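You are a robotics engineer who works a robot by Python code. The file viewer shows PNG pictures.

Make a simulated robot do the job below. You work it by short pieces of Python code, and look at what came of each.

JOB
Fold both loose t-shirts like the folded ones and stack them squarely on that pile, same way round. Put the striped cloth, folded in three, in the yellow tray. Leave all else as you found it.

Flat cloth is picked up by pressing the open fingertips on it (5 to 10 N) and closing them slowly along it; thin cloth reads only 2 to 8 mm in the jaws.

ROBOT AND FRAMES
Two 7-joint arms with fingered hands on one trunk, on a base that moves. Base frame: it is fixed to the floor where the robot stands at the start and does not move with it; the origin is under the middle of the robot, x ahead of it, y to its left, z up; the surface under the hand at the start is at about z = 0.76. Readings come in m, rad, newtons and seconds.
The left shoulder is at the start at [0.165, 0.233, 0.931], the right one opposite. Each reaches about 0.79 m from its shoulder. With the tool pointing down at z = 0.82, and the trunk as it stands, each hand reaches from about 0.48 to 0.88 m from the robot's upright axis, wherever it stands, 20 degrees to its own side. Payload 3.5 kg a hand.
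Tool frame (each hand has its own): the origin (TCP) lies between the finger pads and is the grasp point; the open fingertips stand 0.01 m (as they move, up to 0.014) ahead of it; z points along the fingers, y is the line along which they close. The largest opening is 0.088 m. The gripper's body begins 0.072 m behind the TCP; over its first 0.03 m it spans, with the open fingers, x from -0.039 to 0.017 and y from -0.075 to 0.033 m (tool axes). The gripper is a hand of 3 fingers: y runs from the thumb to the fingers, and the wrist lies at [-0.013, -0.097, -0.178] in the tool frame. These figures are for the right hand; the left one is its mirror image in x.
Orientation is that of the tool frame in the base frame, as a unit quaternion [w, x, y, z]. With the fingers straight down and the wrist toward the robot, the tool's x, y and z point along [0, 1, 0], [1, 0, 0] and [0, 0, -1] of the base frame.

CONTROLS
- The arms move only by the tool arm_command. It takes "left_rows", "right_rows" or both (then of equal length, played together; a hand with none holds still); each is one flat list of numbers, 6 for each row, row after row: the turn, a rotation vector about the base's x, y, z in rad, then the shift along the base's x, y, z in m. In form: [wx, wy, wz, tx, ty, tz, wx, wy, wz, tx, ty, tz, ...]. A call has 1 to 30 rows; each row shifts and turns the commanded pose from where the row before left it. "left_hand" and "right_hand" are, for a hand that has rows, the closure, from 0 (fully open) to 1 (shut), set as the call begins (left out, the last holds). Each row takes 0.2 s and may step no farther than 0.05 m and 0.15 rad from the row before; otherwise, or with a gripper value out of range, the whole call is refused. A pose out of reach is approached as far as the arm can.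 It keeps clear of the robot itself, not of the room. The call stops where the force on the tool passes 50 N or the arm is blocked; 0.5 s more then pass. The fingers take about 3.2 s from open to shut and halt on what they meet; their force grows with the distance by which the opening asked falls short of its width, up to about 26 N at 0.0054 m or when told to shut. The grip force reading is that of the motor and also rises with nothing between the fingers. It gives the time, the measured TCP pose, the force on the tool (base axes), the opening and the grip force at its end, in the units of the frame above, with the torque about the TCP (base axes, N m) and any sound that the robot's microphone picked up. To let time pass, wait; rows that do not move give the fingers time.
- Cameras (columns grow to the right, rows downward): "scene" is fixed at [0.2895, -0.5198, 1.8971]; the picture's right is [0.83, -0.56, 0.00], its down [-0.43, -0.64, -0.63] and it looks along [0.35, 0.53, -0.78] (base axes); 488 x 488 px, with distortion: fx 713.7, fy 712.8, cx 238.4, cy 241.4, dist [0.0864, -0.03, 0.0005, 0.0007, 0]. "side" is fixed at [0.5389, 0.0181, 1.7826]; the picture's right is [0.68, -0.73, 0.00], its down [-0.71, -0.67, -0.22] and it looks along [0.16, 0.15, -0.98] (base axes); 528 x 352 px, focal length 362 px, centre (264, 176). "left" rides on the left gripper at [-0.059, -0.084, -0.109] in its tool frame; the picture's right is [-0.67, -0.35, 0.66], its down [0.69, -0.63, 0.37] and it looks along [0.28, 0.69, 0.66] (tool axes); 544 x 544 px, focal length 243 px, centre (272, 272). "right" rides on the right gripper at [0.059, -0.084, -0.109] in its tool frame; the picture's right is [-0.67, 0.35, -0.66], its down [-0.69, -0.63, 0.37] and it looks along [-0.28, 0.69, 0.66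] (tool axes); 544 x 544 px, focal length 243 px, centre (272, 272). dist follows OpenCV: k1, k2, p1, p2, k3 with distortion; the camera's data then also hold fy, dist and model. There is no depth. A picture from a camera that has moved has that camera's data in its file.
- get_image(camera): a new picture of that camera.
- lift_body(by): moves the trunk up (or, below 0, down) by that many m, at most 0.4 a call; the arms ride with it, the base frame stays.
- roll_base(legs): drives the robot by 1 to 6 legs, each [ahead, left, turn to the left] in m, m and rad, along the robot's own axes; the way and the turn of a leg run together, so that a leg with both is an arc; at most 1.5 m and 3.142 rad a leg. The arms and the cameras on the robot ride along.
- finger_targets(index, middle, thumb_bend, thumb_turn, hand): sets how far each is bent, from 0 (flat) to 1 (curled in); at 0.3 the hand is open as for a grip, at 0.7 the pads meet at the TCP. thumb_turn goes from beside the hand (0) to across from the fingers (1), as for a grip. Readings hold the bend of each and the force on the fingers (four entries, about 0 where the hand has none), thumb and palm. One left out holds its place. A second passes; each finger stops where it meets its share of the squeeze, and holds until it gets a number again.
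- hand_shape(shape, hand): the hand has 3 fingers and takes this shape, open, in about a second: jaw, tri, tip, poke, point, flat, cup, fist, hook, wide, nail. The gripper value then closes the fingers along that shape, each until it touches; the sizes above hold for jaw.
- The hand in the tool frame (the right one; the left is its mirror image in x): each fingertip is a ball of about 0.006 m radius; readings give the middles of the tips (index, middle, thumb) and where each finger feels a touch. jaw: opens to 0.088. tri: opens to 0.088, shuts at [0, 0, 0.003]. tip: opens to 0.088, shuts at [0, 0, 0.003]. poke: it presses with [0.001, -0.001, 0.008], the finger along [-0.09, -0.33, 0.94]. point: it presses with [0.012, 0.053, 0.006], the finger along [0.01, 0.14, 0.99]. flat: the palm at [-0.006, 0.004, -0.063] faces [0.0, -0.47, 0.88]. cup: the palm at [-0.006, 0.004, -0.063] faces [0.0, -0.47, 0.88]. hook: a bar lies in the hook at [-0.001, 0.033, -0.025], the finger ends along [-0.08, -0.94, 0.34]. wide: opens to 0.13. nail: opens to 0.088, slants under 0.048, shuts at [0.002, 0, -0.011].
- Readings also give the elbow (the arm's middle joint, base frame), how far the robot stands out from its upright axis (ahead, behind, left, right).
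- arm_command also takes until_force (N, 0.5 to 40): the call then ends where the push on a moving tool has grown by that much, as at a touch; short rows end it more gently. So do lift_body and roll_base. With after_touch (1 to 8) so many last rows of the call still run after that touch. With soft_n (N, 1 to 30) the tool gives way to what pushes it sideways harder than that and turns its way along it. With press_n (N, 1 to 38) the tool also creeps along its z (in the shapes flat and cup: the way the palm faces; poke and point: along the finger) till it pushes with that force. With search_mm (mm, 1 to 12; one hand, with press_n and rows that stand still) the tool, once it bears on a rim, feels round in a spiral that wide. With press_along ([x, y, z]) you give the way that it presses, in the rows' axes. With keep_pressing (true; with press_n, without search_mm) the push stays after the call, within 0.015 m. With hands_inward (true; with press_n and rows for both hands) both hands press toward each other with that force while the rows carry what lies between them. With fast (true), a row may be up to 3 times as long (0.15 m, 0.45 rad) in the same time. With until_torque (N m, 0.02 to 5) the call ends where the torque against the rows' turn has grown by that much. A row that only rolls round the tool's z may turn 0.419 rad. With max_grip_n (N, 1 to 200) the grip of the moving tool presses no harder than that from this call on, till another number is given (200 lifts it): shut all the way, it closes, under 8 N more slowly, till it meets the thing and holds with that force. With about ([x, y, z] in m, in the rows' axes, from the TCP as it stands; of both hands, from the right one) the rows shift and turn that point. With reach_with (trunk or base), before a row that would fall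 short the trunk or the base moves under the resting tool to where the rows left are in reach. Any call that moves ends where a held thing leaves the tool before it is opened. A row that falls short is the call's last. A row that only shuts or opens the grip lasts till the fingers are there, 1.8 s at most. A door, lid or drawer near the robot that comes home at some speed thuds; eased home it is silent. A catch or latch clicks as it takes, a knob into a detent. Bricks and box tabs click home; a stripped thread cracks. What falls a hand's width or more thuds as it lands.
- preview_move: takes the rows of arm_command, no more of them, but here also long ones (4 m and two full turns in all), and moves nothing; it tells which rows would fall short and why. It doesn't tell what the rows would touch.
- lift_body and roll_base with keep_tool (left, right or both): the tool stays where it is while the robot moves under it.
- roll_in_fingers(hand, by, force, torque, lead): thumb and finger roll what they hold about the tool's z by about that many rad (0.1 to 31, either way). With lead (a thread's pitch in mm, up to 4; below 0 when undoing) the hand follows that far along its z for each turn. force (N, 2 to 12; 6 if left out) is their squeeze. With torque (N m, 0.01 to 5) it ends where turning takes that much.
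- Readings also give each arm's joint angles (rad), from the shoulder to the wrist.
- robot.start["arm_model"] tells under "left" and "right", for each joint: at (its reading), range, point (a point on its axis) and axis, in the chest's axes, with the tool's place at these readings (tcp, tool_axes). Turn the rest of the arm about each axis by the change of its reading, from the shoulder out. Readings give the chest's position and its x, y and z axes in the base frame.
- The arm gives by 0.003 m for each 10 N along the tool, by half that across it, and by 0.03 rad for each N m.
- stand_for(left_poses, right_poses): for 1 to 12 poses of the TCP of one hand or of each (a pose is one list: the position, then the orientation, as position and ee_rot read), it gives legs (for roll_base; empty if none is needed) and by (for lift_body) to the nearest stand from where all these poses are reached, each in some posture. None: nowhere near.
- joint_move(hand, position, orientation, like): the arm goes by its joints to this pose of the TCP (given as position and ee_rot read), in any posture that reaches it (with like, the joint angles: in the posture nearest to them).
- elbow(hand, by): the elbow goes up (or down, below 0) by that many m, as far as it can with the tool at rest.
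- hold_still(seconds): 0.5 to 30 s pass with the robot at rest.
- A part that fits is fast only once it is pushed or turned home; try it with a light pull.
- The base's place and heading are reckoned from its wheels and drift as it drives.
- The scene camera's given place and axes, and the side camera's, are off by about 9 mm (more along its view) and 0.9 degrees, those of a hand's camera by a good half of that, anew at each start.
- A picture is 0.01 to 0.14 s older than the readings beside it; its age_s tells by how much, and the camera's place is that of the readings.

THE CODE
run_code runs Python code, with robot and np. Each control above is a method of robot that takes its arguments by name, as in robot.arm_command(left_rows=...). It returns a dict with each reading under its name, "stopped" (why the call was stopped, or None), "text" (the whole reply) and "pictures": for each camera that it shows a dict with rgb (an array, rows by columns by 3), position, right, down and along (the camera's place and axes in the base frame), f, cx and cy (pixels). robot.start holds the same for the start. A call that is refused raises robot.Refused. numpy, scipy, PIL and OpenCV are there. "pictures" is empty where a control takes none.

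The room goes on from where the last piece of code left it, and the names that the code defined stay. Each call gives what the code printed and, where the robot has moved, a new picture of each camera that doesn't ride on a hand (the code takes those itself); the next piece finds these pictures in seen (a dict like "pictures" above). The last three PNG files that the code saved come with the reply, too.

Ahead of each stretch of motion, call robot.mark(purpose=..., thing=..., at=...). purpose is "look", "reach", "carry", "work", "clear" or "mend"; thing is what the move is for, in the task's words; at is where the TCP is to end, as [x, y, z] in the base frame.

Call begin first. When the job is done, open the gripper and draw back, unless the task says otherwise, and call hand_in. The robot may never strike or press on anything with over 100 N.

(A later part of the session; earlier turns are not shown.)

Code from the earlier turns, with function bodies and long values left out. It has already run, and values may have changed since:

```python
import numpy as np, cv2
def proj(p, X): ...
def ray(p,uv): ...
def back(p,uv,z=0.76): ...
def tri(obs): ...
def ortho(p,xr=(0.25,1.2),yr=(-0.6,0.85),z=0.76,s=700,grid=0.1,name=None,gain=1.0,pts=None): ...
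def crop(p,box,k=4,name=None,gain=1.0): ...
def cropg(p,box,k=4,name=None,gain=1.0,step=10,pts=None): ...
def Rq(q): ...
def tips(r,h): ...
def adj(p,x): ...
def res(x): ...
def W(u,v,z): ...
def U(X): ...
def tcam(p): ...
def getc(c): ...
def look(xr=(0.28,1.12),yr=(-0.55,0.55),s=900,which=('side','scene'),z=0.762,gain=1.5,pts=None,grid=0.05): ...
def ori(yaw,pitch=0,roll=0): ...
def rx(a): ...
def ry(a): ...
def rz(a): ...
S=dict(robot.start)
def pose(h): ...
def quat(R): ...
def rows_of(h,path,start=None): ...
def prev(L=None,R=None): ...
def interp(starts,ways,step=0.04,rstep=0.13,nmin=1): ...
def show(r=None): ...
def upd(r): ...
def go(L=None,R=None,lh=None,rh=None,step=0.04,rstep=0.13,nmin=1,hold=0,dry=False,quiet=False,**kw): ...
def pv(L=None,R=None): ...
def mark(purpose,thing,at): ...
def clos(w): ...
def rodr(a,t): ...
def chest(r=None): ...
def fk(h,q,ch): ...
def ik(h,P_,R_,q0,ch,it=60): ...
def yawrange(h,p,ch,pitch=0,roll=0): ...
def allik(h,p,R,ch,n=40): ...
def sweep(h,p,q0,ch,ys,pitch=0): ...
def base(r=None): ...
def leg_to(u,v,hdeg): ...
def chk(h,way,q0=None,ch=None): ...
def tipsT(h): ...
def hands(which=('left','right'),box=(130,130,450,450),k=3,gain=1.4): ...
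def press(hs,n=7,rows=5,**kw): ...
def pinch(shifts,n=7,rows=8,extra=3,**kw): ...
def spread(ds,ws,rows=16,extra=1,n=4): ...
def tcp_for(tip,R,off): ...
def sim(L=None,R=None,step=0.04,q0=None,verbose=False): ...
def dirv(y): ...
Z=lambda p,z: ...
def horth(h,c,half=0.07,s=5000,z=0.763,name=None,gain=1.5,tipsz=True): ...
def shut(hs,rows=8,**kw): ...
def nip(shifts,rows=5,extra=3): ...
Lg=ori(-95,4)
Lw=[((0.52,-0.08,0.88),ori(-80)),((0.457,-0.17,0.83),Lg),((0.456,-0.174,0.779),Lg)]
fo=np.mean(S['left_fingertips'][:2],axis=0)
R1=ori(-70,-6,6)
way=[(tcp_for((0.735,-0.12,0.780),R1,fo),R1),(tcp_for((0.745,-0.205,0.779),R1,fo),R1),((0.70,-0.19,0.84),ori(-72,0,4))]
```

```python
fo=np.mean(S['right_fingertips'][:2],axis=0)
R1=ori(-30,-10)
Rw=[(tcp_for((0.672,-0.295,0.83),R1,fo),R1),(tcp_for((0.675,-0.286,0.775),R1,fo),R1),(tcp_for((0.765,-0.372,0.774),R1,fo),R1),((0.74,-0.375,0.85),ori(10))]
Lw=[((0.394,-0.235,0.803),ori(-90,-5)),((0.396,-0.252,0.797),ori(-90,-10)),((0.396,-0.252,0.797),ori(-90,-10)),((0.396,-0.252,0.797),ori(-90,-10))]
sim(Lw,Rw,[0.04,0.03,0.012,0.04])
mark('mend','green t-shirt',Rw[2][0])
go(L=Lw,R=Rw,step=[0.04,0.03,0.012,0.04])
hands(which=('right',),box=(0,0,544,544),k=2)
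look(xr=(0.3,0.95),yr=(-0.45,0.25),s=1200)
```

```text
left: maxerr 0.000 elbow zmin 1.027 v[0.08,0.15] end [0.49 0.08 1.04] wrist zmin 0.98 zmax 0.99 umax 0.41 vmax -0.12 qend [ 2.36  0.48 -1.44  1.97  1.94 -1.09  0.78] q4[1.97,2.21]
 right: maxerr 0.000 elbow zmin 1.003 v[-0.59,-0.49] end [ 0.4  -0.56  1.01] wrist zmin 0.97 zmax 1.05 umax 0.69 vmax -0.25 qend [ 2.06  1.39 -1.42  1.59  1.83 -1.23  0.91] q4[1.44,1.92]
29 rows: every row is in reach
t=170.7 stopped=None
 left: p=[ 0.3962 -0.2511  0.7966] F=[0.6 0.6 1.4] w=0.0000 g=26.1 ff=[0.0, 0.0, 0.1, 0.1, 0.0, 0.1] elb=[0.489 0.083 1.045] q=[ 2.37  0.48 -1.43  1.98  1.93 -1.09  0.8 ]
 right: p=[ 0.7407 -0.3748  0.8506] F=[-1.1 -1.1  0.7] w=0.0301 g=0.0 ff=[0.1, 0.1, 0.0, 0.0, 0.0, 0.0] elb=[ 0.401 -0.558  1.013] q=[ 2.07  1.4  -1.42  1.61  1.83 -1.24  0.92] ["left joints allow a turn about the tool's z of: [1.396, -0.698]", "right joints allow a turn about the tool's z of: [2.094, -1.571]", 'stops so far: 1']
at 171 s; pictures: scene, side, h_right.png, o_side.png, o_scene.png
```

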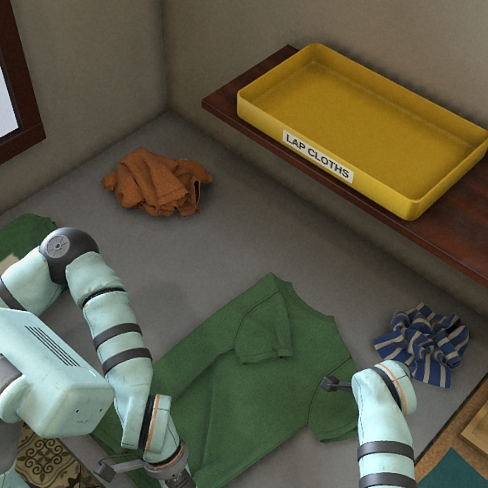

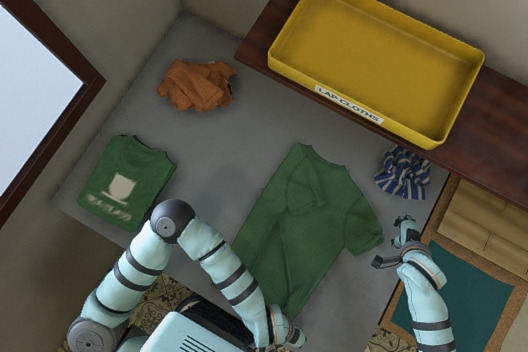

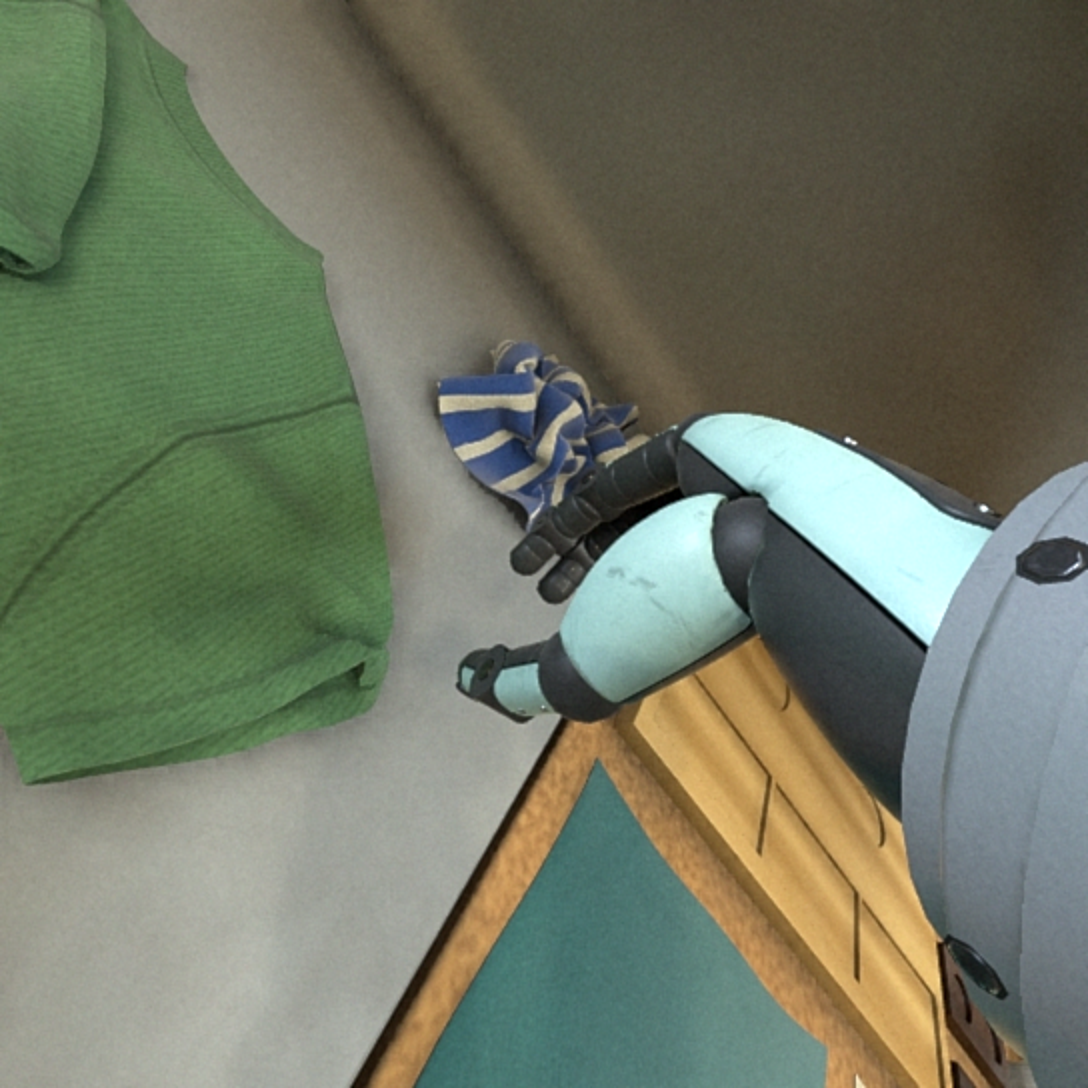

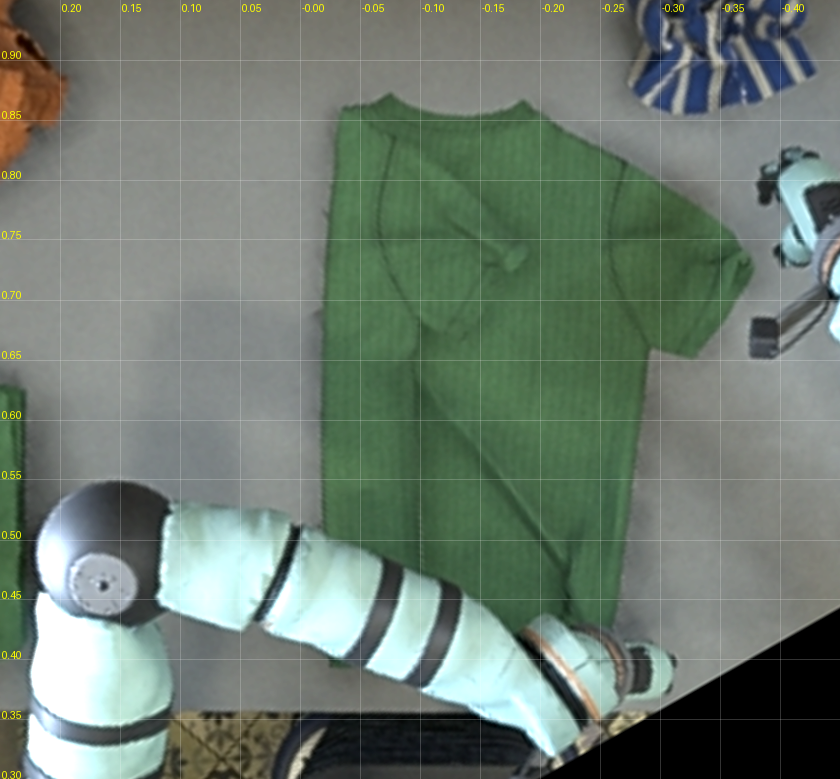

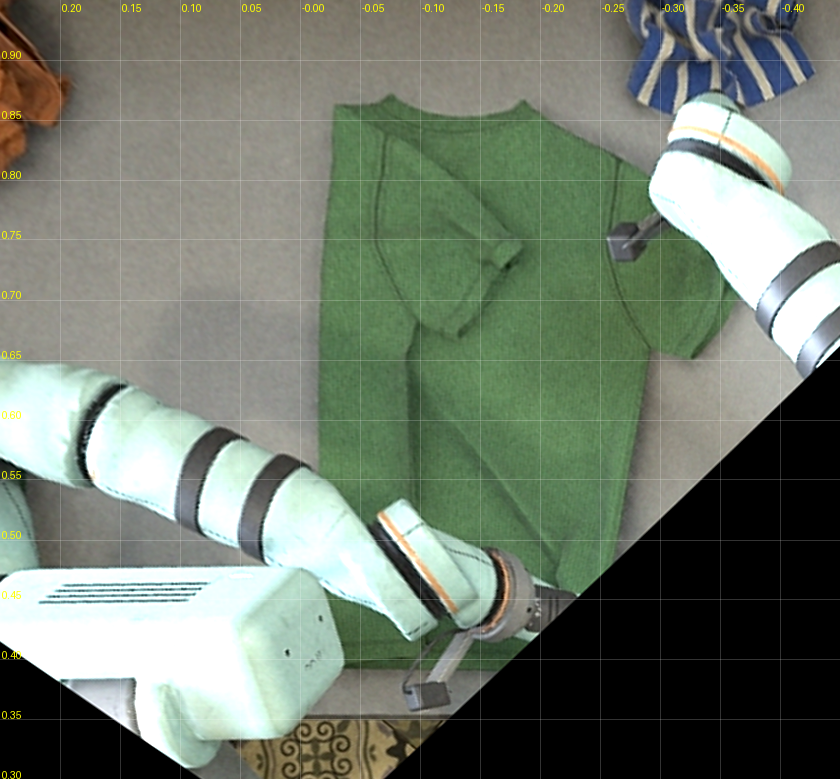

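```python
yy=58; e=np.array([0.705,-0.362,0]); g=e+dirv(yy)*(0.019-0.004)
Rw=[((0.72,-0.355,0.82),ori(50)),(Z(g,0.782),ori(yy,3))]
Lw=[((0.404,-0.25,0.797),ori(-90,-8)),((0.408,-0.248,0.797),ori(-90,-5))]
Rf=[((0.718,-0.30,0.83),ori(66)),((0.718,-0.215,0.86),ori(78,0,-4)),((0.715,-0.14,0.832),ori(88,0,-8)),((0.715,-0.11,0.808),ori(92,0,-10))]
Lf=[((0.41,-0.235,0.803),ori(-90,0)),((0.41,-0.21,0.808),ori(-90,3)),((0.41,-0.19,0.80),ori(-90,4)),((0.41,-0.175,0.79),ori(-90,5))]
sim(Lw+Lf,Rw+Rf)
mark('reach','green t-shirt',Z(g,0.772))
go(L=Lw,R=Rw,rh=clos(0.026))
horth('right',g)
```

```text
left: maxerr 0.000 elbow zmin 0.993 v[0.08,0.21] end [0.49 0.21 0.99] wrist zmin 0.96 zmax 0.99 umax 0.42 vmax -0.06 qend [ 2.1   0.86 -1.37  2.33  1.6  -0.89  0.75] q4[1.98,2.33]
 right: maxerr 0.000 elbow zmin 0.952 v[-0.57,-0.41] end [ 0.5  -0.41  0.95] wrist zmin 0.95 zmax 1.04 umax 0.70 vmax -0.21 qend [ 1.96  0.77 -1.2   1.25  2.27 -1.29 -0.46] q4[1.25,1.58]
17 rows: every row is in reach
t=173.2 stopped=None
 left: p=[ 0.4082 -0.2484  0.7967] F=[-0.8 -0.2  0.2] w=0.0000 g=25.9 ff=[0.0, 0.0, 0.1, 0.0, 0.1, 0.0] elb=[0.497 0.106 1.032] q=[ 2.3   0.54 -1.42  2.02  1.83 -1.03  0.78]
 right: p=[ 0.7127 -0.3489  0.7817] F=[-0.4 -0.8  1.2] w=0.0255 g=0.2 ff=[0.0, 0.0, 0.0, 0.1, 0.1, 0.0] elb=[ 0.402 -0.568  0.958] q=[ 1.72  1.37 -1.18  1.5   2.34 -1.12 -0.3 ] ["left joints allow a turn about the tool's z of: [1.396, -1.047]", "right joints allow a turn about the tool's z of: [2.967, -1.047]", 'stops so far: 1']
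at 173 s; pictures: scene, side, h_right.png
```

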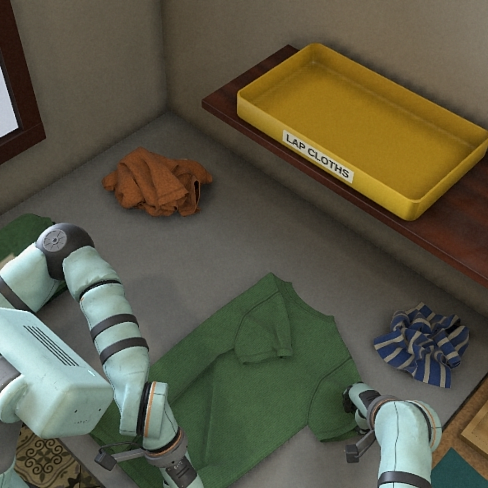

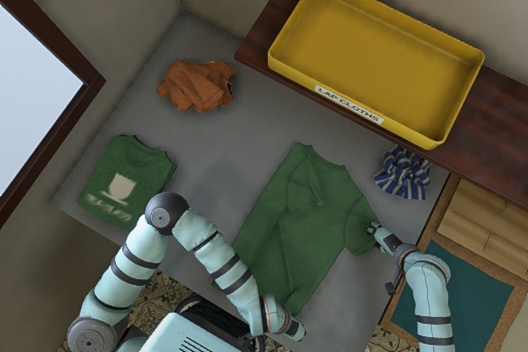

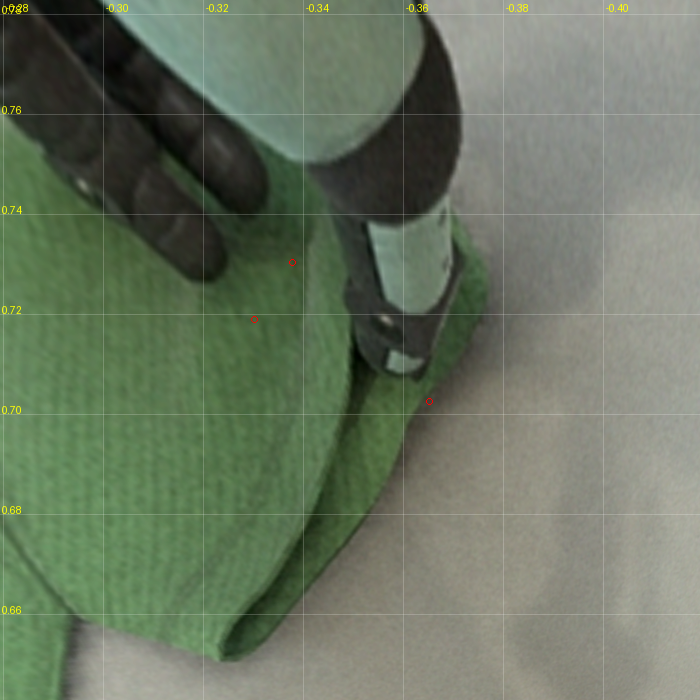

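```python
pr,Rr=pose('right')
go(R=[(Z(pr,0.7715),Rr)],press_n=7,press_along=[0,0,-1],hold=3,quiet=True)
pinch({'right':dirv(58)*0.011},rows=5,extra=3)
hands(which=('right',),box=(180,200,420,440),k=3)
if S['right_grip_force']>15:
    mark('work','green t-shirt',(0.715,-0.10,0.80))
    go(L=Lf,R=Rf,step=0.025)
look(xr=(0.3,0.95),yr=(-0.45,0.25),s=1200)
```

```text
t=176.6 stopped=None
 left: p=[ 0.4078 -0.2485  0.7969] F=[-0.6 -0.5  0. ] w=0.0000 g=25.7 ff=[0.0, 0.1, 0.0, 0.0, 0.0, 0.1] elb=[0.497 0.106 1.032] q=[ 2.3   0.53 -1.42  2.02  1.83 -1.03  0.78]
 right: p=[ 0.7187 -0.3387  0.7716] F=[-1.3 -1.2  6.2] w=0.0000 g=26.1 ff=[0.0, 0.0, 0.1, 0.1, 0.1, 0.1] elb=[ 0.411 -0.561  0.951] q=[ 1.71  1.33 -1.18  1.48  2.31 -1.09 -0.29] ["right joints allow a turn about the tool's z of: [2.967, -1.222]", 'stops so far: 1']
t=180.4 stopped=None
 left: p=[ 0.4107 -0.1747  0.7903] F=[0.  0.1 1. ] w=0.0000 g=26.5 ff=[0.1, 0.0, 0.0, 0.0, 0.1, 0.0] elb=[0.493 0.213 0.996] q=[ 2.1   0.86 -1.37  2.34  1.6  -0.9   0.78]
 right: p=[ 0.7147 -0.11    0.8049] F=[-1.2  0.2  1.2] w=0.0000 g=26.3 ff=[0.1, 0.0, 0.0, 0.1, 0.1, 0.0] elb=[ 0.5   -0.416  0.953] q=[ 1.95  0.78 -1.18  1.28  2.26 -1.29 -0.44] ["left joints allow a turn about the tool's z of: [1.745, -1.222]", "right joints allow a turn about the tool's z of: [2.967, -0.873]", 'stops so far: 1']
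at 180 s; pictures: scene, side, h_right.png, o_side.png, o_scene.png
```

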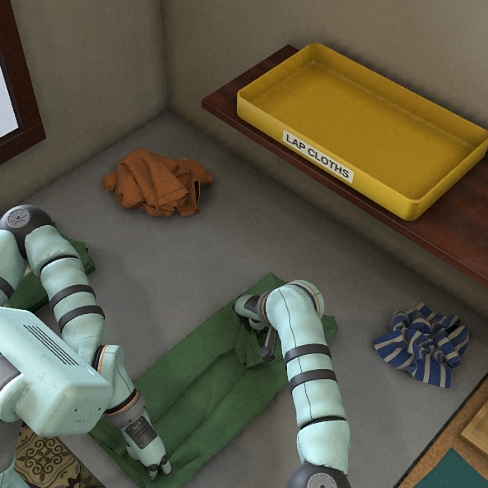

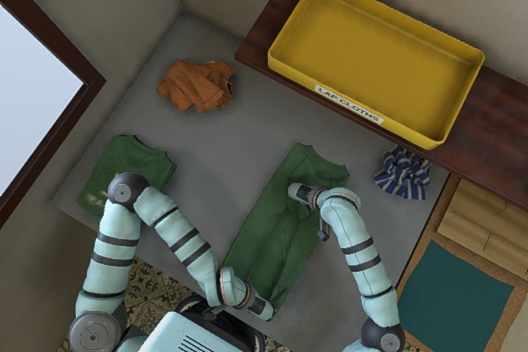

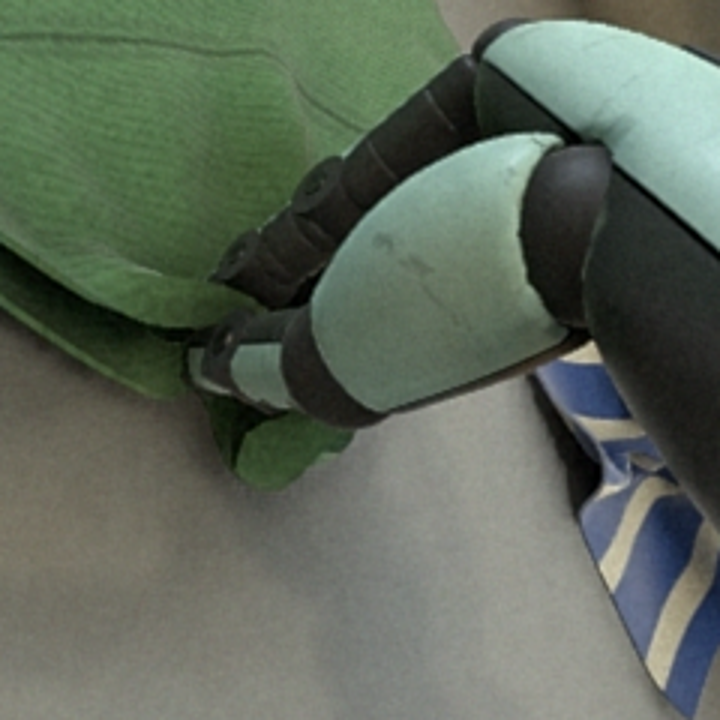

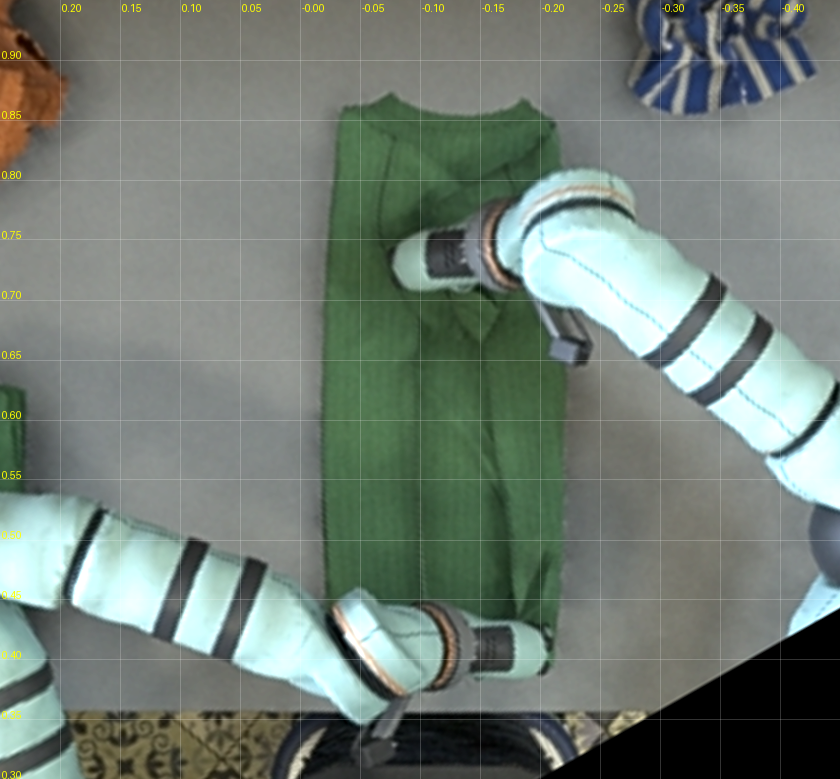

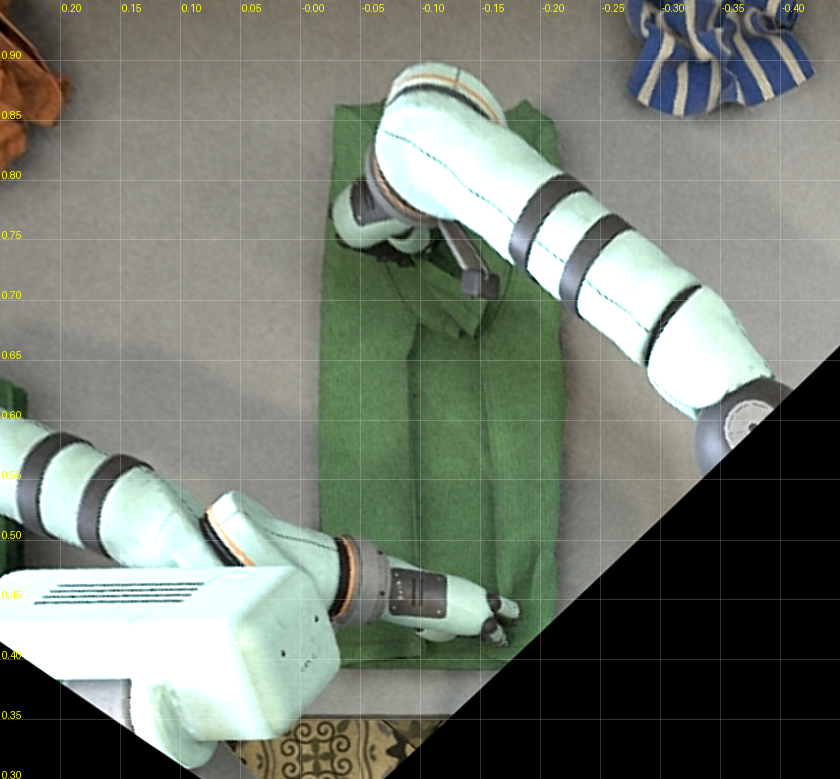

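```python
mark('clear','green t-shirt',(0.66,-0.12,0.88))
Lw=[((0.41,-0.168,0.787),ori(-90,3)),((0.41,-0.11,0.786),ori(-88,-3)),((0.44,-0.06,0.85),ori(-70,0))]
Rw=[((0.716,-0.10,0.798),ori(90,0,-10)),((0.745,-0.01,0.792),ori(80,3,-12)),((0.68,-0.12,0.87),ori(60,0,-5))]
sim(Lw,Rw,[0.003,0.012,0.04])
go(L=Lw,R=Rw,step=[0.003,0.012,0.04],lh=clos(0.03),rh=clos(0.03))
look(xr=(0.35,0.9),yr=(-0.3,0.05),s=1800,gain=1.9)
hands(which=('right',),box=(0,0,544,544),k=2)
```

```text
left: maxerr 0.003 elbow zmin 0.916 v[0.21,0.30] end [0.46 0.3  0.93] wrist zmin 0.96 zmax 1.03 umax 0.42 vmax 0.04 qend [ 1.7   1.08 -0.68  2.47  2.04 -1.6   1.05] q4[2.33,2.47]
 right: maxerr 0.000 elbow zmin 0.947 v[-0.45,-0.32] end [ 0.48 -0.45  1.02] wrist zmin 0.96 zmax 1.05 umax 0.70 vmax -0.11 qend [ 2.19  0.96 -1.39  1.58  2.04 -1.15  0.38] q4[0.98,1.58]
18 rows: every row is in reach
t=184.9 stopped=None
 left: p=[ 0.439  -0.0601  0.85  ] F=[0.1 0.3 1. ] w=0.0304 g=0.0 ff=[0.0, 0.0, 0.0, 0.0, 0.0, 0.0] elb=[0.409 0.321 1.054] q=[ 2.3   1.33 -1.36  2.5   1.96 -1.02  0.84]
 right: p=[ 0.68   -0.1207  0.8712] F=[-1.4  0.4  0.2] w=0.0306 g=0.0 ff=[0.0, 0.0, 0.1, 0.0, 0.1, 0.0] elb=[ 0.475 -0.447  1.027] q=[ 2.21  0.97 -1.38  1.6   2.04 -1.17  0.4 ] ["left joints allow a turn about the tool's z of: [1.222, 0.0]", "right joints allow a turn about the tool's z of: [2.443, -1.222]", 'stops so far: 1']
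at 185 s; pictures: scene, side, o_side.png, o_scene.png, h_right.png
```

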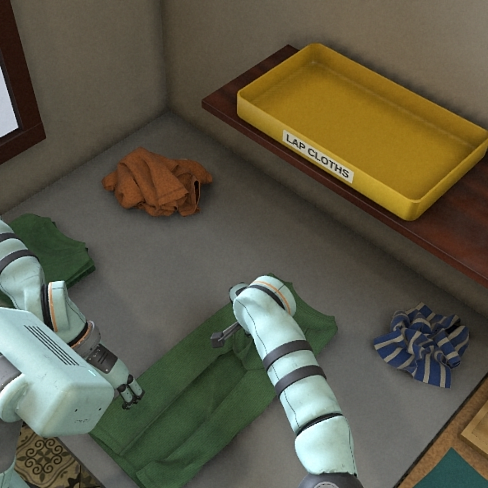

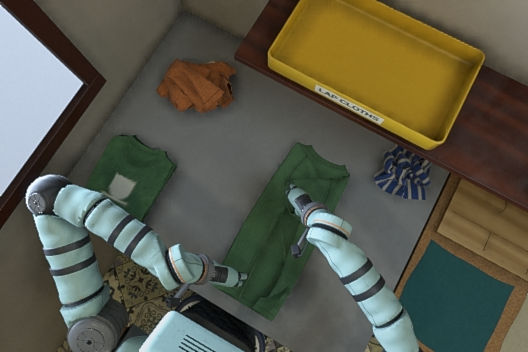

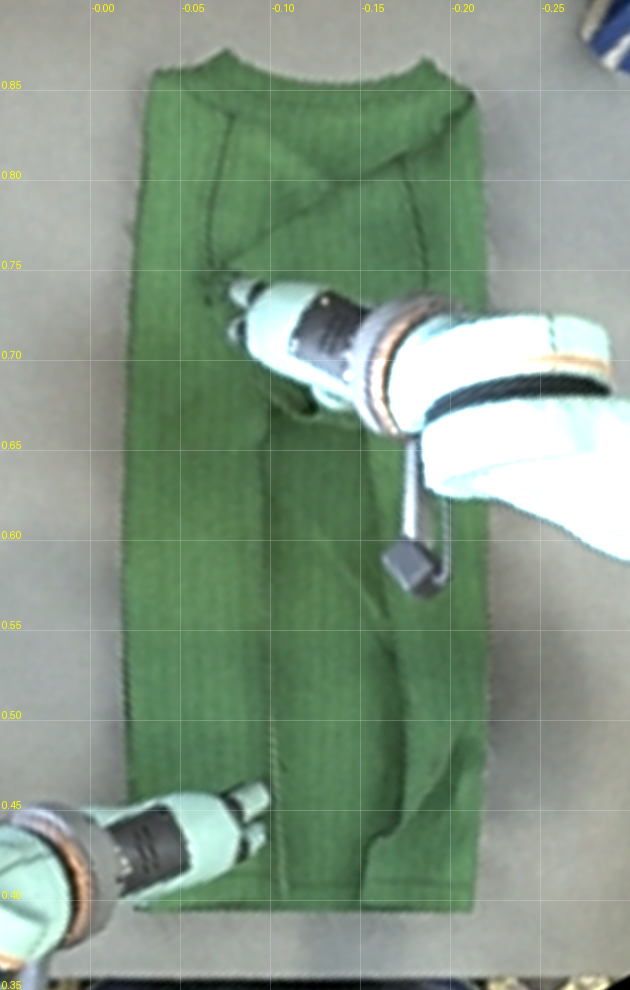

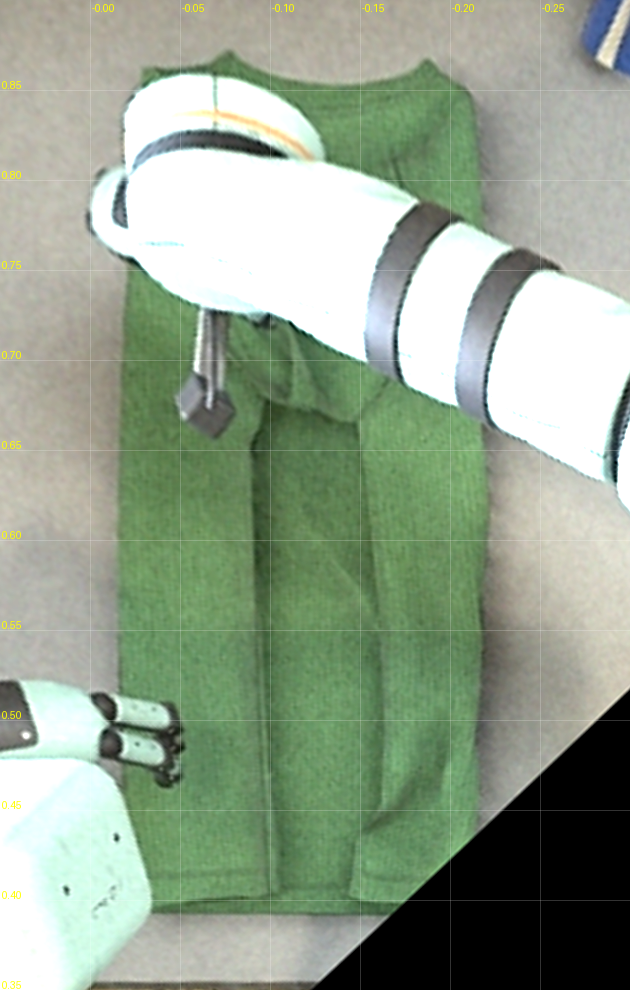

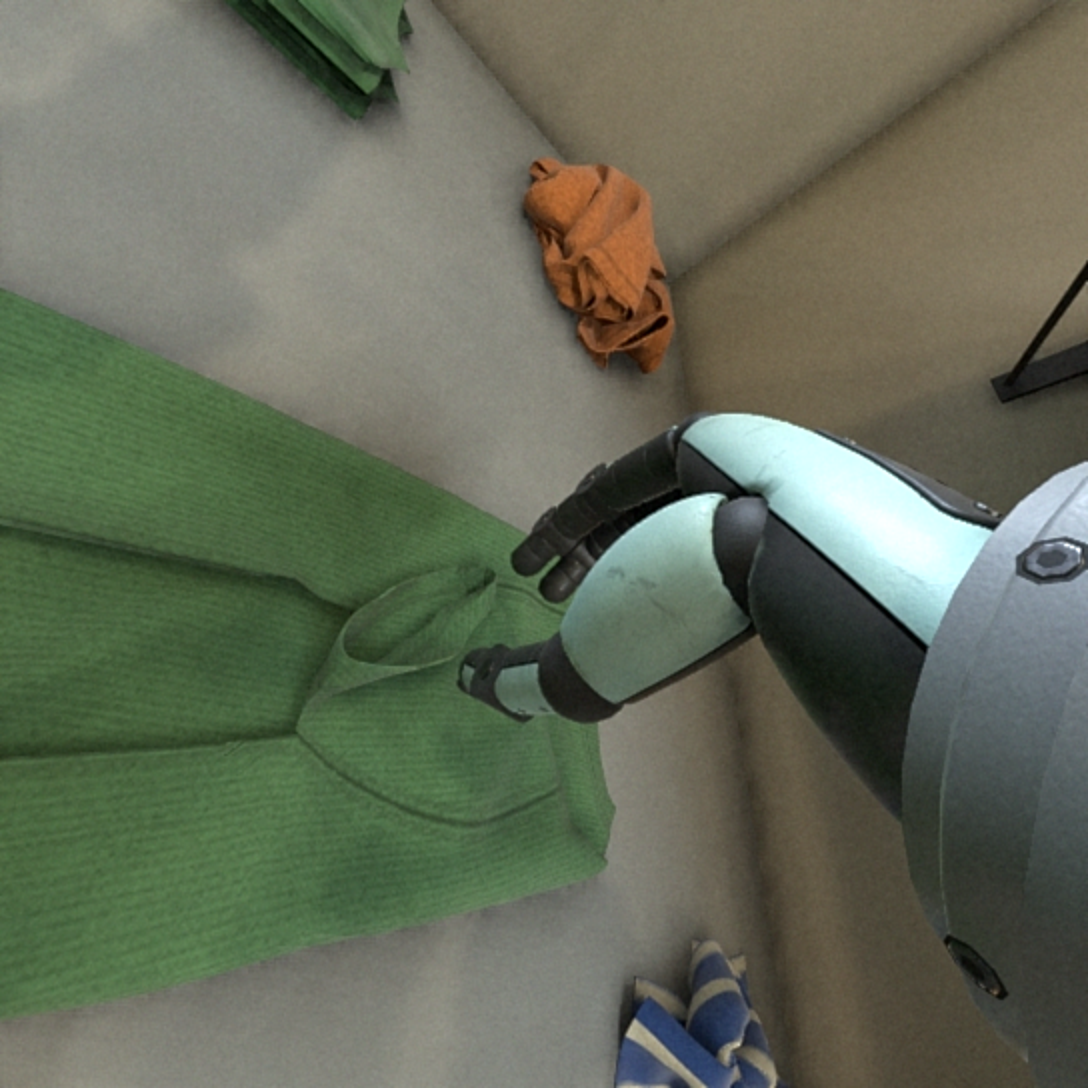

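```python
mark('reach','green t-shirt',(0.415,-0.045,0.772))
r=upd(robot.roll_base(legs=[leg_to(-0.10,-0.118,0)])); print(base()); show()
Lw=[((0.41,-0.047,0.83),ori(-22,5)),((0.414,-0.047,0.786),ori(-20,5))]
Rw=[((0.425,-0.19,0.83),ori(24,5)),((0.414,-0.19,0.786),ori(20,5))]
sim(Lw,Rw)
sim(Lw+[((0.50,-0.047,0.90),ori(-20,0)),((0.62,-0.048,0.965),ori(-18,0))],Rw+[((0.50,-0.19,0.90),ori(20,0)),((0.62,-0.191,0.965),ori(18,0))])
```

```text
(np.float64(-0.0977221055967576), np.float64(-0.11876363112390996), np.float64(0.04262084703509999))
t=186.8 stopped=None
 left: p=[ 0.2999 -0.0745  0.8499] F=[-0.7  1.   0.2] w=0.0304 g=0.0 ff=[0.0, 0.0, 0.0, 0.0, 0.0, 0.0] elb=[0.269 0.306 1.055] q=[ 2.3   1.32 -1.36  2.5   1.96 -1.02  0.84]
 right: p=[ 0.541  -0.1339  0.8705] F=[-1.5  0.1  1. ] w=0.0306 g=0.0 ff=[0.0, 0.1, 0.0, 0.0, 0.1, 0.1] elb=[ 0.336 -0.461  1.027] q=[ 2.21  0.97 -1.38  1.6   2.05 -1.17  0.4 ] ['stops so far: 1']
 left: maxerr 0.000 elbow zmin 1.033 v[0.28,0.31] end [0.3  0.28 1.03] wrist zmin 0.95 zmax 1.03 umax 0.32 vmax 0.03 qend [ 2.23  1.19 -1.63  2.4   1.36 -1.38  1.96] q4[2.39,2.45]
 right: maxerr 0.000 elbow zmin 1.032 v[-0.53,-0.48] end [ 0.3  -0.52  1.04] wrist zmin 0.95 zmax 1.05 umax 0.46 vmax -0.23 qend [ 2.25  1.18 -1.64  2.4   1.35 -1.37  1.96] q4[1.75,2.40]
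9 rows: every row is in reach
 left: maxerr 0.000 elbow zmin 1.033 v[0.19,0.31] end [0.33 0.19 1.07] wrist zmin 0.95 zmax 1.14 umax 0.53 vmax 0.03 qend [ 2.41  0.88 -1.48  1.2   2.05 -1.45  0.99] q4[1.20,2.45]
 right: maxerr 0.000 elbow zmin 1.032 v[-0.53,-0.43] end [ 0.33 -0.43  1.08] wrist zmin 0.95 zmax 1.14 umax 0.53 vmax -0.23 qend [ 2.42  0.89 -1.5   1.2   2.06 -1.44  0.98] q4[1.20,2.40]
17 rows: every row is in reach
at 187 s; pictures: scene, side
```

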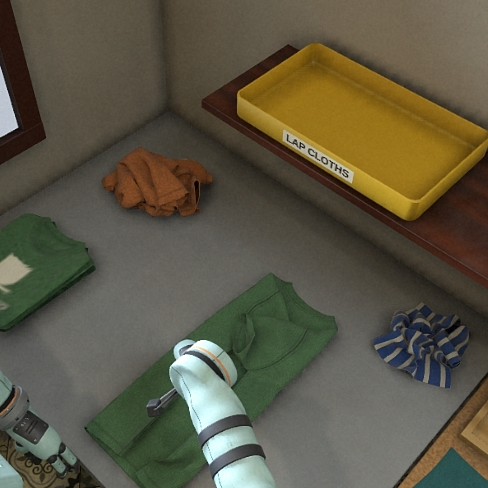

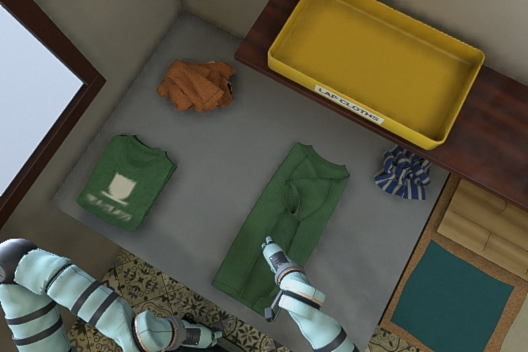

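```python
go(L=Lw,R=Rw,lh=clos(0.036),rh=clos(0.036))
horth('left',pose('left')[0]); horth('right',pose('right')[0])
print(tipsT('left'),tipsT('right'))
```

```text
t=189.8 stopped=None
 left: p=[ 0.4142 -0.0461  0.7862] F=[-0.5  0.2  1.1] w=0.0352 g=0.0 ff=[0.0, 0.0, 0.1, 0.0, 0.0, 0.0] elb=[0.302 0.281 1.035] q=[ 2.23  1.19 -1.61  2.41  1.37 -1.39  1.96]
 right: p=[ 0.4143 -0.1896  0.7852] F=[-1.7 -0.7  0.8] w=0.0352 g=0.1 ff=[0.0, 0.1, 0.1, 0.0, 0.0, 0.0] elb=[ 0.304 -0.517  1.033] q=[ 2.22  1.18 -1.61  2.41  1.36 -1.4   1.97] ["left joints allow a turn about the tool's z of: [2.443, -1.222]", "right joints allow a turn about the tool's z of: [1.222, -2.443]", 'stops so far: 1']
[[ 0.4354 -0.0598  0.7846]
 [ 0.4404 -0.0461  0.7843]
 [ 0.3908 -0.0371  0.782 ]] [[ 0.4353 -0.177   0.784 ]
 [ 0.4397 -0.1894  0.7839]
 [ 0.392  -0.1982  0.7807]]
at 190 s; pictures: scene, side, h_left.png, h_right.png
```

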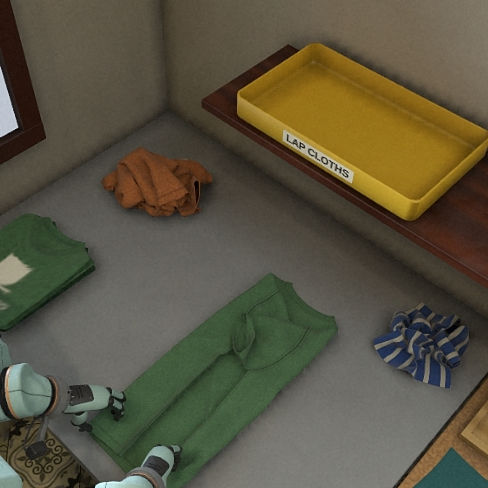

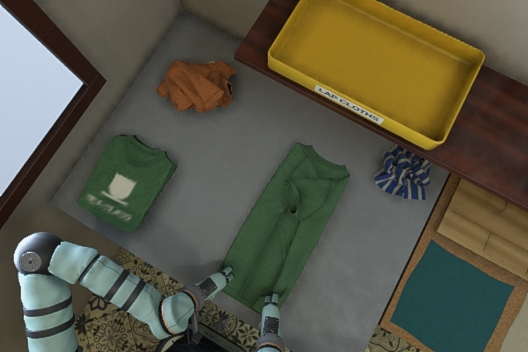

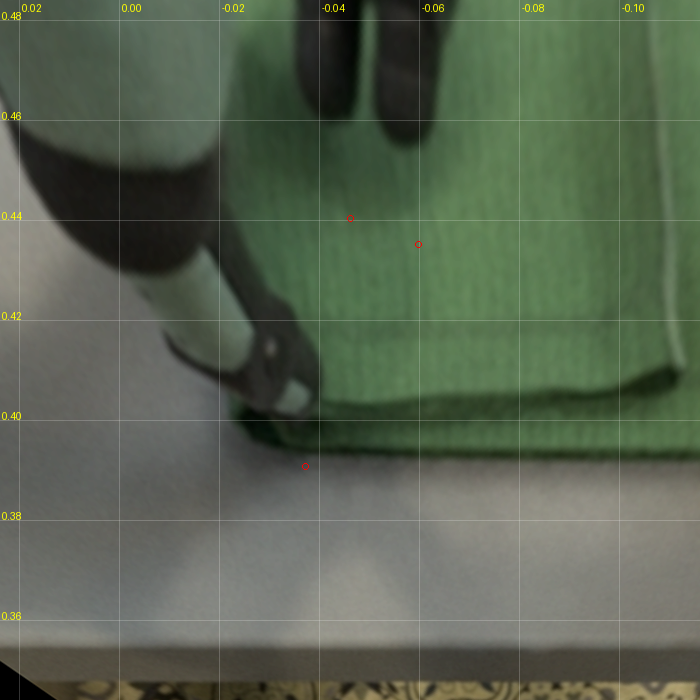

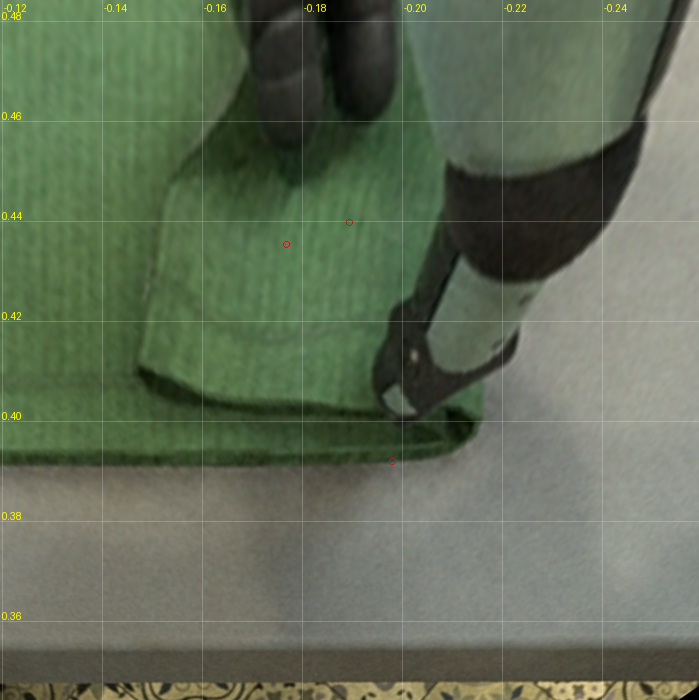

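```python
pl,Rl=pose('left'); pr,Rr=pose('right')
go(L=[(Z(pl+[-0.003,-0.001,0],0.772),Rl)],R=[(Z(pr+[-0.004,0,0],0.772),Rr)],press_n=8,press_along=[0,0,-1],hold=3,quiet=True)
print(tipsT('left'),tipsT('right'))
pinch({'left':np.array([0.014,-0.002]),'right':np.array([0.014,0.002])},n=8,rows=6,extra=3)
if S['right_grip_force']>15 and S['left_grip_force']>15:
    mark('work','green t-shirt',(0.83,-0.05,0.80))
    pl,Rl=pose('left'); pr,Rr=pose('right')
    go(L=[(pl+[0.03,0,0.065],ori(-20,2))],R=[(pr+[0.03,0,0.065],ori(20,2))],step=0.025)
hands(box=(0,60,544,544),k=2)
```

```text
[[ 0.4322 -0.0614  0.7713]
 [ 0.4369 -0.0472  0.7719]
 [ 0.3876 -0.0387  0.7687]] [[ 0.4311 -0.1769  0.7724]
 [ 0.4355 -0.1893  0.7722]
 [ 0.3888 -0.1965  0.7698]]
t=193.5 stopped=None
 left: p=[ 0.4245 -0.0497  0.7727] F=[0.7 0.  8.5] w=0.0000 g=25.8 ff=[0.1, 0.0, 0.0, 0.0, 0.0, 0.0] elb=[0.309 0.277 1.022] q=[ 2.19  1.17 -1.62  2.37  1.32 -1.38  1.95]
 right: p=[ 0.4235 -0.1869  0.7742] F=[-2.7  0.2  6.3] w=0.0000 g=26.3 ff=[0.1, 0.1, 0.1, 0.0, 0.0, 0.1] elb=[ 0.309 -0.512  1.028] q=[ 2.22  1.16 -1.64  2.38  1.31 -1.37  1.96] ["left joints allow a turn about the tool's z of: [2.443, -0.873]", "right joints allow a turn about the tool's z of: [0.873, -2.443]", 'stops so far: 1']
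t=195.4 stopped=None
 left: p=[ 0.4547 -0.0497  0.8343] F=[-0.9 -0.6  0. ] w=0.0000 g=26.1 ff=[0.0, 0.0, 0.0, 0.0, 0.1, 0.1] elb=[0.296 0.276 1.053] q=[ 2.32  1.19 -1.55  2.2   1.62 -1.35  1.7 ]
 right: p=[ 0.4541 -0.1878  0.8363] F=[-0.3 -0.   0.4] w=0.0000 g=26.0 ff=[0.0, 0.1, 0.0, 0.0, 0.1, 0.0] elb=[ 0.295 -0.512  1.058] q=[ 2.34  1.19 -1.58  2.2   1.63 -1.34  1.7 ] ["left joints allow a turn about the tool's z of: [1.92, -1.745]", "right joints allow a turn about the tool's z of: [1.745, -1.92]", 'stops so far: 1']
at 195 s; pictures: scene, side, h_left.png, h_right.png
```

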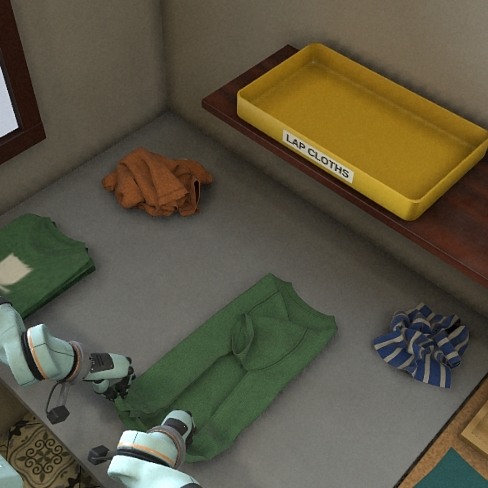

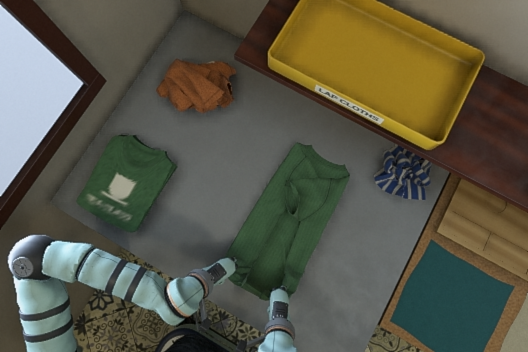

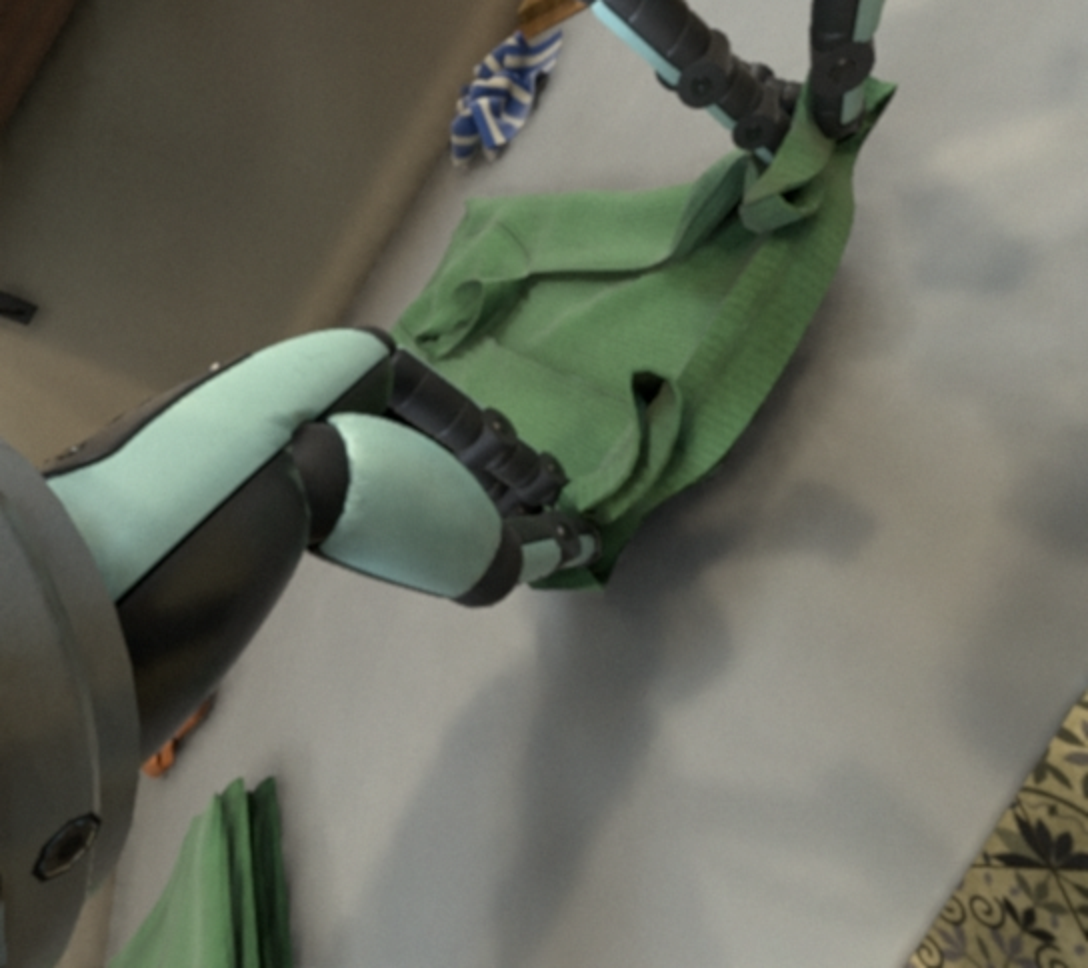

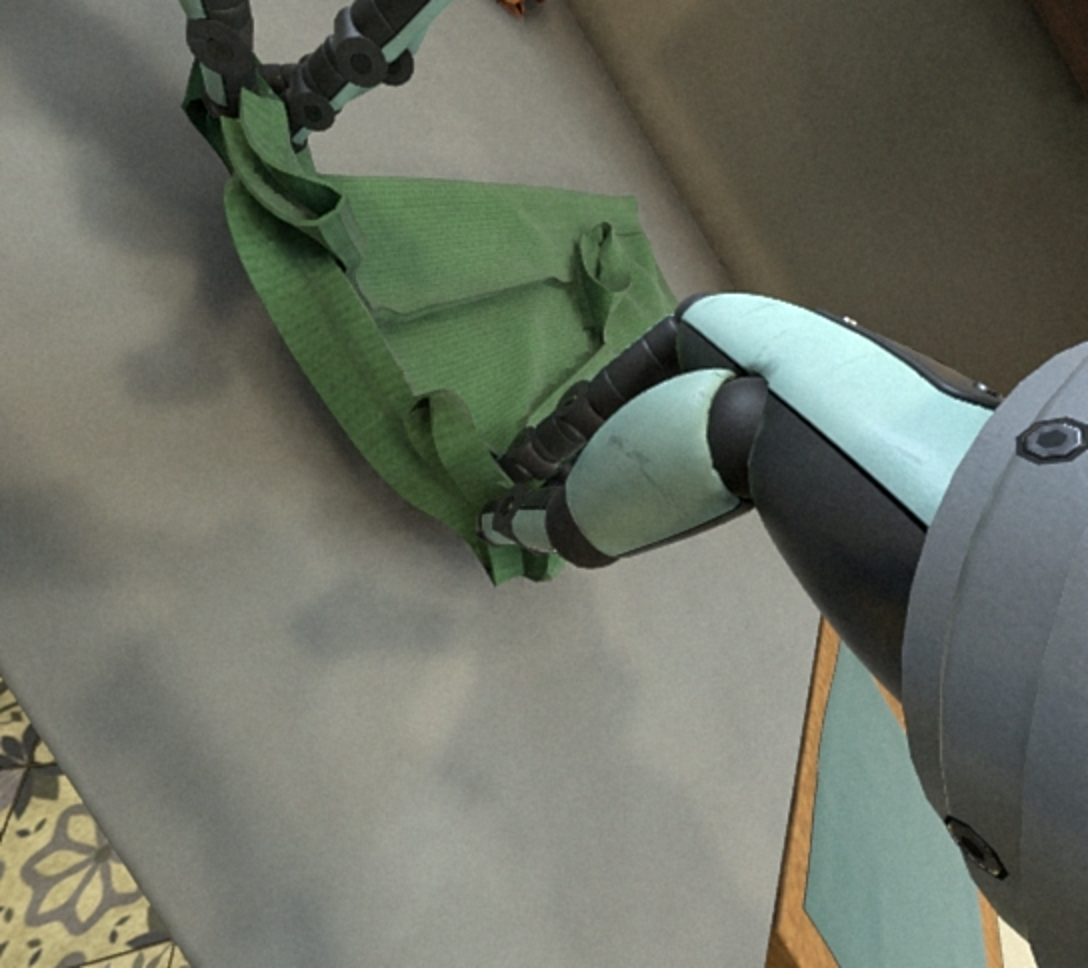

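```python
Lw=[((0.525,-0.046,0.905),ori(-20,0)),((0.63,-0.048,0.935),ori(-17,-3))]
Rw=[((0.525,-0.192,0.905),ori(20,0)),((0.63,-0.195,0.935),ori(17,-3))]
go(L=Lw,R=Rw,step=0.03,quiet=True)
r=upd(robot.roll_base(legs=[leg_to(0.045,-0.122,0)],keep_tool='both')); print(base()); show()
if S['right_grip_force']>15 and S['left_grip_force']>15:
    Lw=[((0.73,-0.052,0.895),ori(-15,-6)),((0.79,-0.056,0.825),ori(-14,-10))]
    Rw=[((0.725,-0.194,0.895),ori(15,-6)),((0.783,-0.195,0.825),ori(14,-10))]
    sim(Lw,Rw,0.03)
    go(L=Lw,R=Rw,step=0.03)
hands(box=(0,60,544,544),k=2)
look(xr=(0.5,0.95),yr=(-0.3,0.05),s=2000,gain=1.9,which=('side',),z=0.77)
```

```text
(np.float64(0.044928708186009296), np.float64(-0.12245758931457217), np.float64(-0.07197071199106476))
t=201.8 stopped=None
 left: p=[ 0.6262 -0.0462  0.9352] F=[ 0.6 -1.3 -0.1] w=0.0000 g=26.1 ff=[0.1, 0.1, 0.0, 0.0, 0.0, 0.1] elb=[0.425 0.253 1.095] q=[ 2.5   1.15 -1.52  1.87  2.06 -1.52  1.45]
 right: p=[ 0.6275 -0.1927  0.9352] F=[-1.1  0.8  1. ] w=0.0000 g=25.7 ff=[0.1, 0.0, 0.1, 0.1, 0.1, 0.1] elb=[ 0.427 -0.492  1.098] q=[ 2.52  1.13 -1.54  1.86  2.06 -1.5   1.45] ['stops so far: 1']
 left: maxerr 0.000 elbow zmin 1.004 v[0.15,0.24] end [0.5  0.15 1.  ] wrist zmin 1.02 zmax 1.11 umax 0.73 vmax -0.01 qend [ 2.19  0.7  -1.51  0.99  2.   -1.39  0.95] q4[0.99,1.73]
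 right: maxerr 0.000 elbow zmin 1.009 v[-0.48,-0.40] end [ 0.5  -0.4   1.01] wrist zmin 1.02 zmax 1.11 umax 0.72 vmax -0.22 qend [ 2.2   0.75 -1.54  1.07  2.   -1.38  0.98] q4[1.07,1.73]
8 rows: every row is in reach
t=203.9 stopped=None
 left: p=[ 0.79   -0.0563  0.8255] F=[ 0.2  0.9 -0.1] w=0.0000 g=26.1 ff=[0.0, 0.0, 0.0, 0.0, 0.0, 0.1] elb=[0.501 0.151 1.006] q=[ 2.19  0.72 -1.49  1.02  1.98 -1.42  0.97]
 right: p=[ 0.7834 -0.195   0.8251] F=[-0.5 -0.6  0.2] w=0.0000 g=25.7 ff=[0.0, 0.0, 0.0, 0.0, 0.1, 0.0] elb=[ 0.498 -0.409  1.011] q=[ 2.2   0.77 -1.52  1.11  1.98 -1.39  1.  ] ["left joints allow a turn about the tool's z of: [0.873, -1.047]", "right joints allow a turn about the tool's z of: [1.047, -0.873]", 'stops so far: 1']
at 204 s; pictures: scene, side, h_left.png, h_right.png, o_side.png
```

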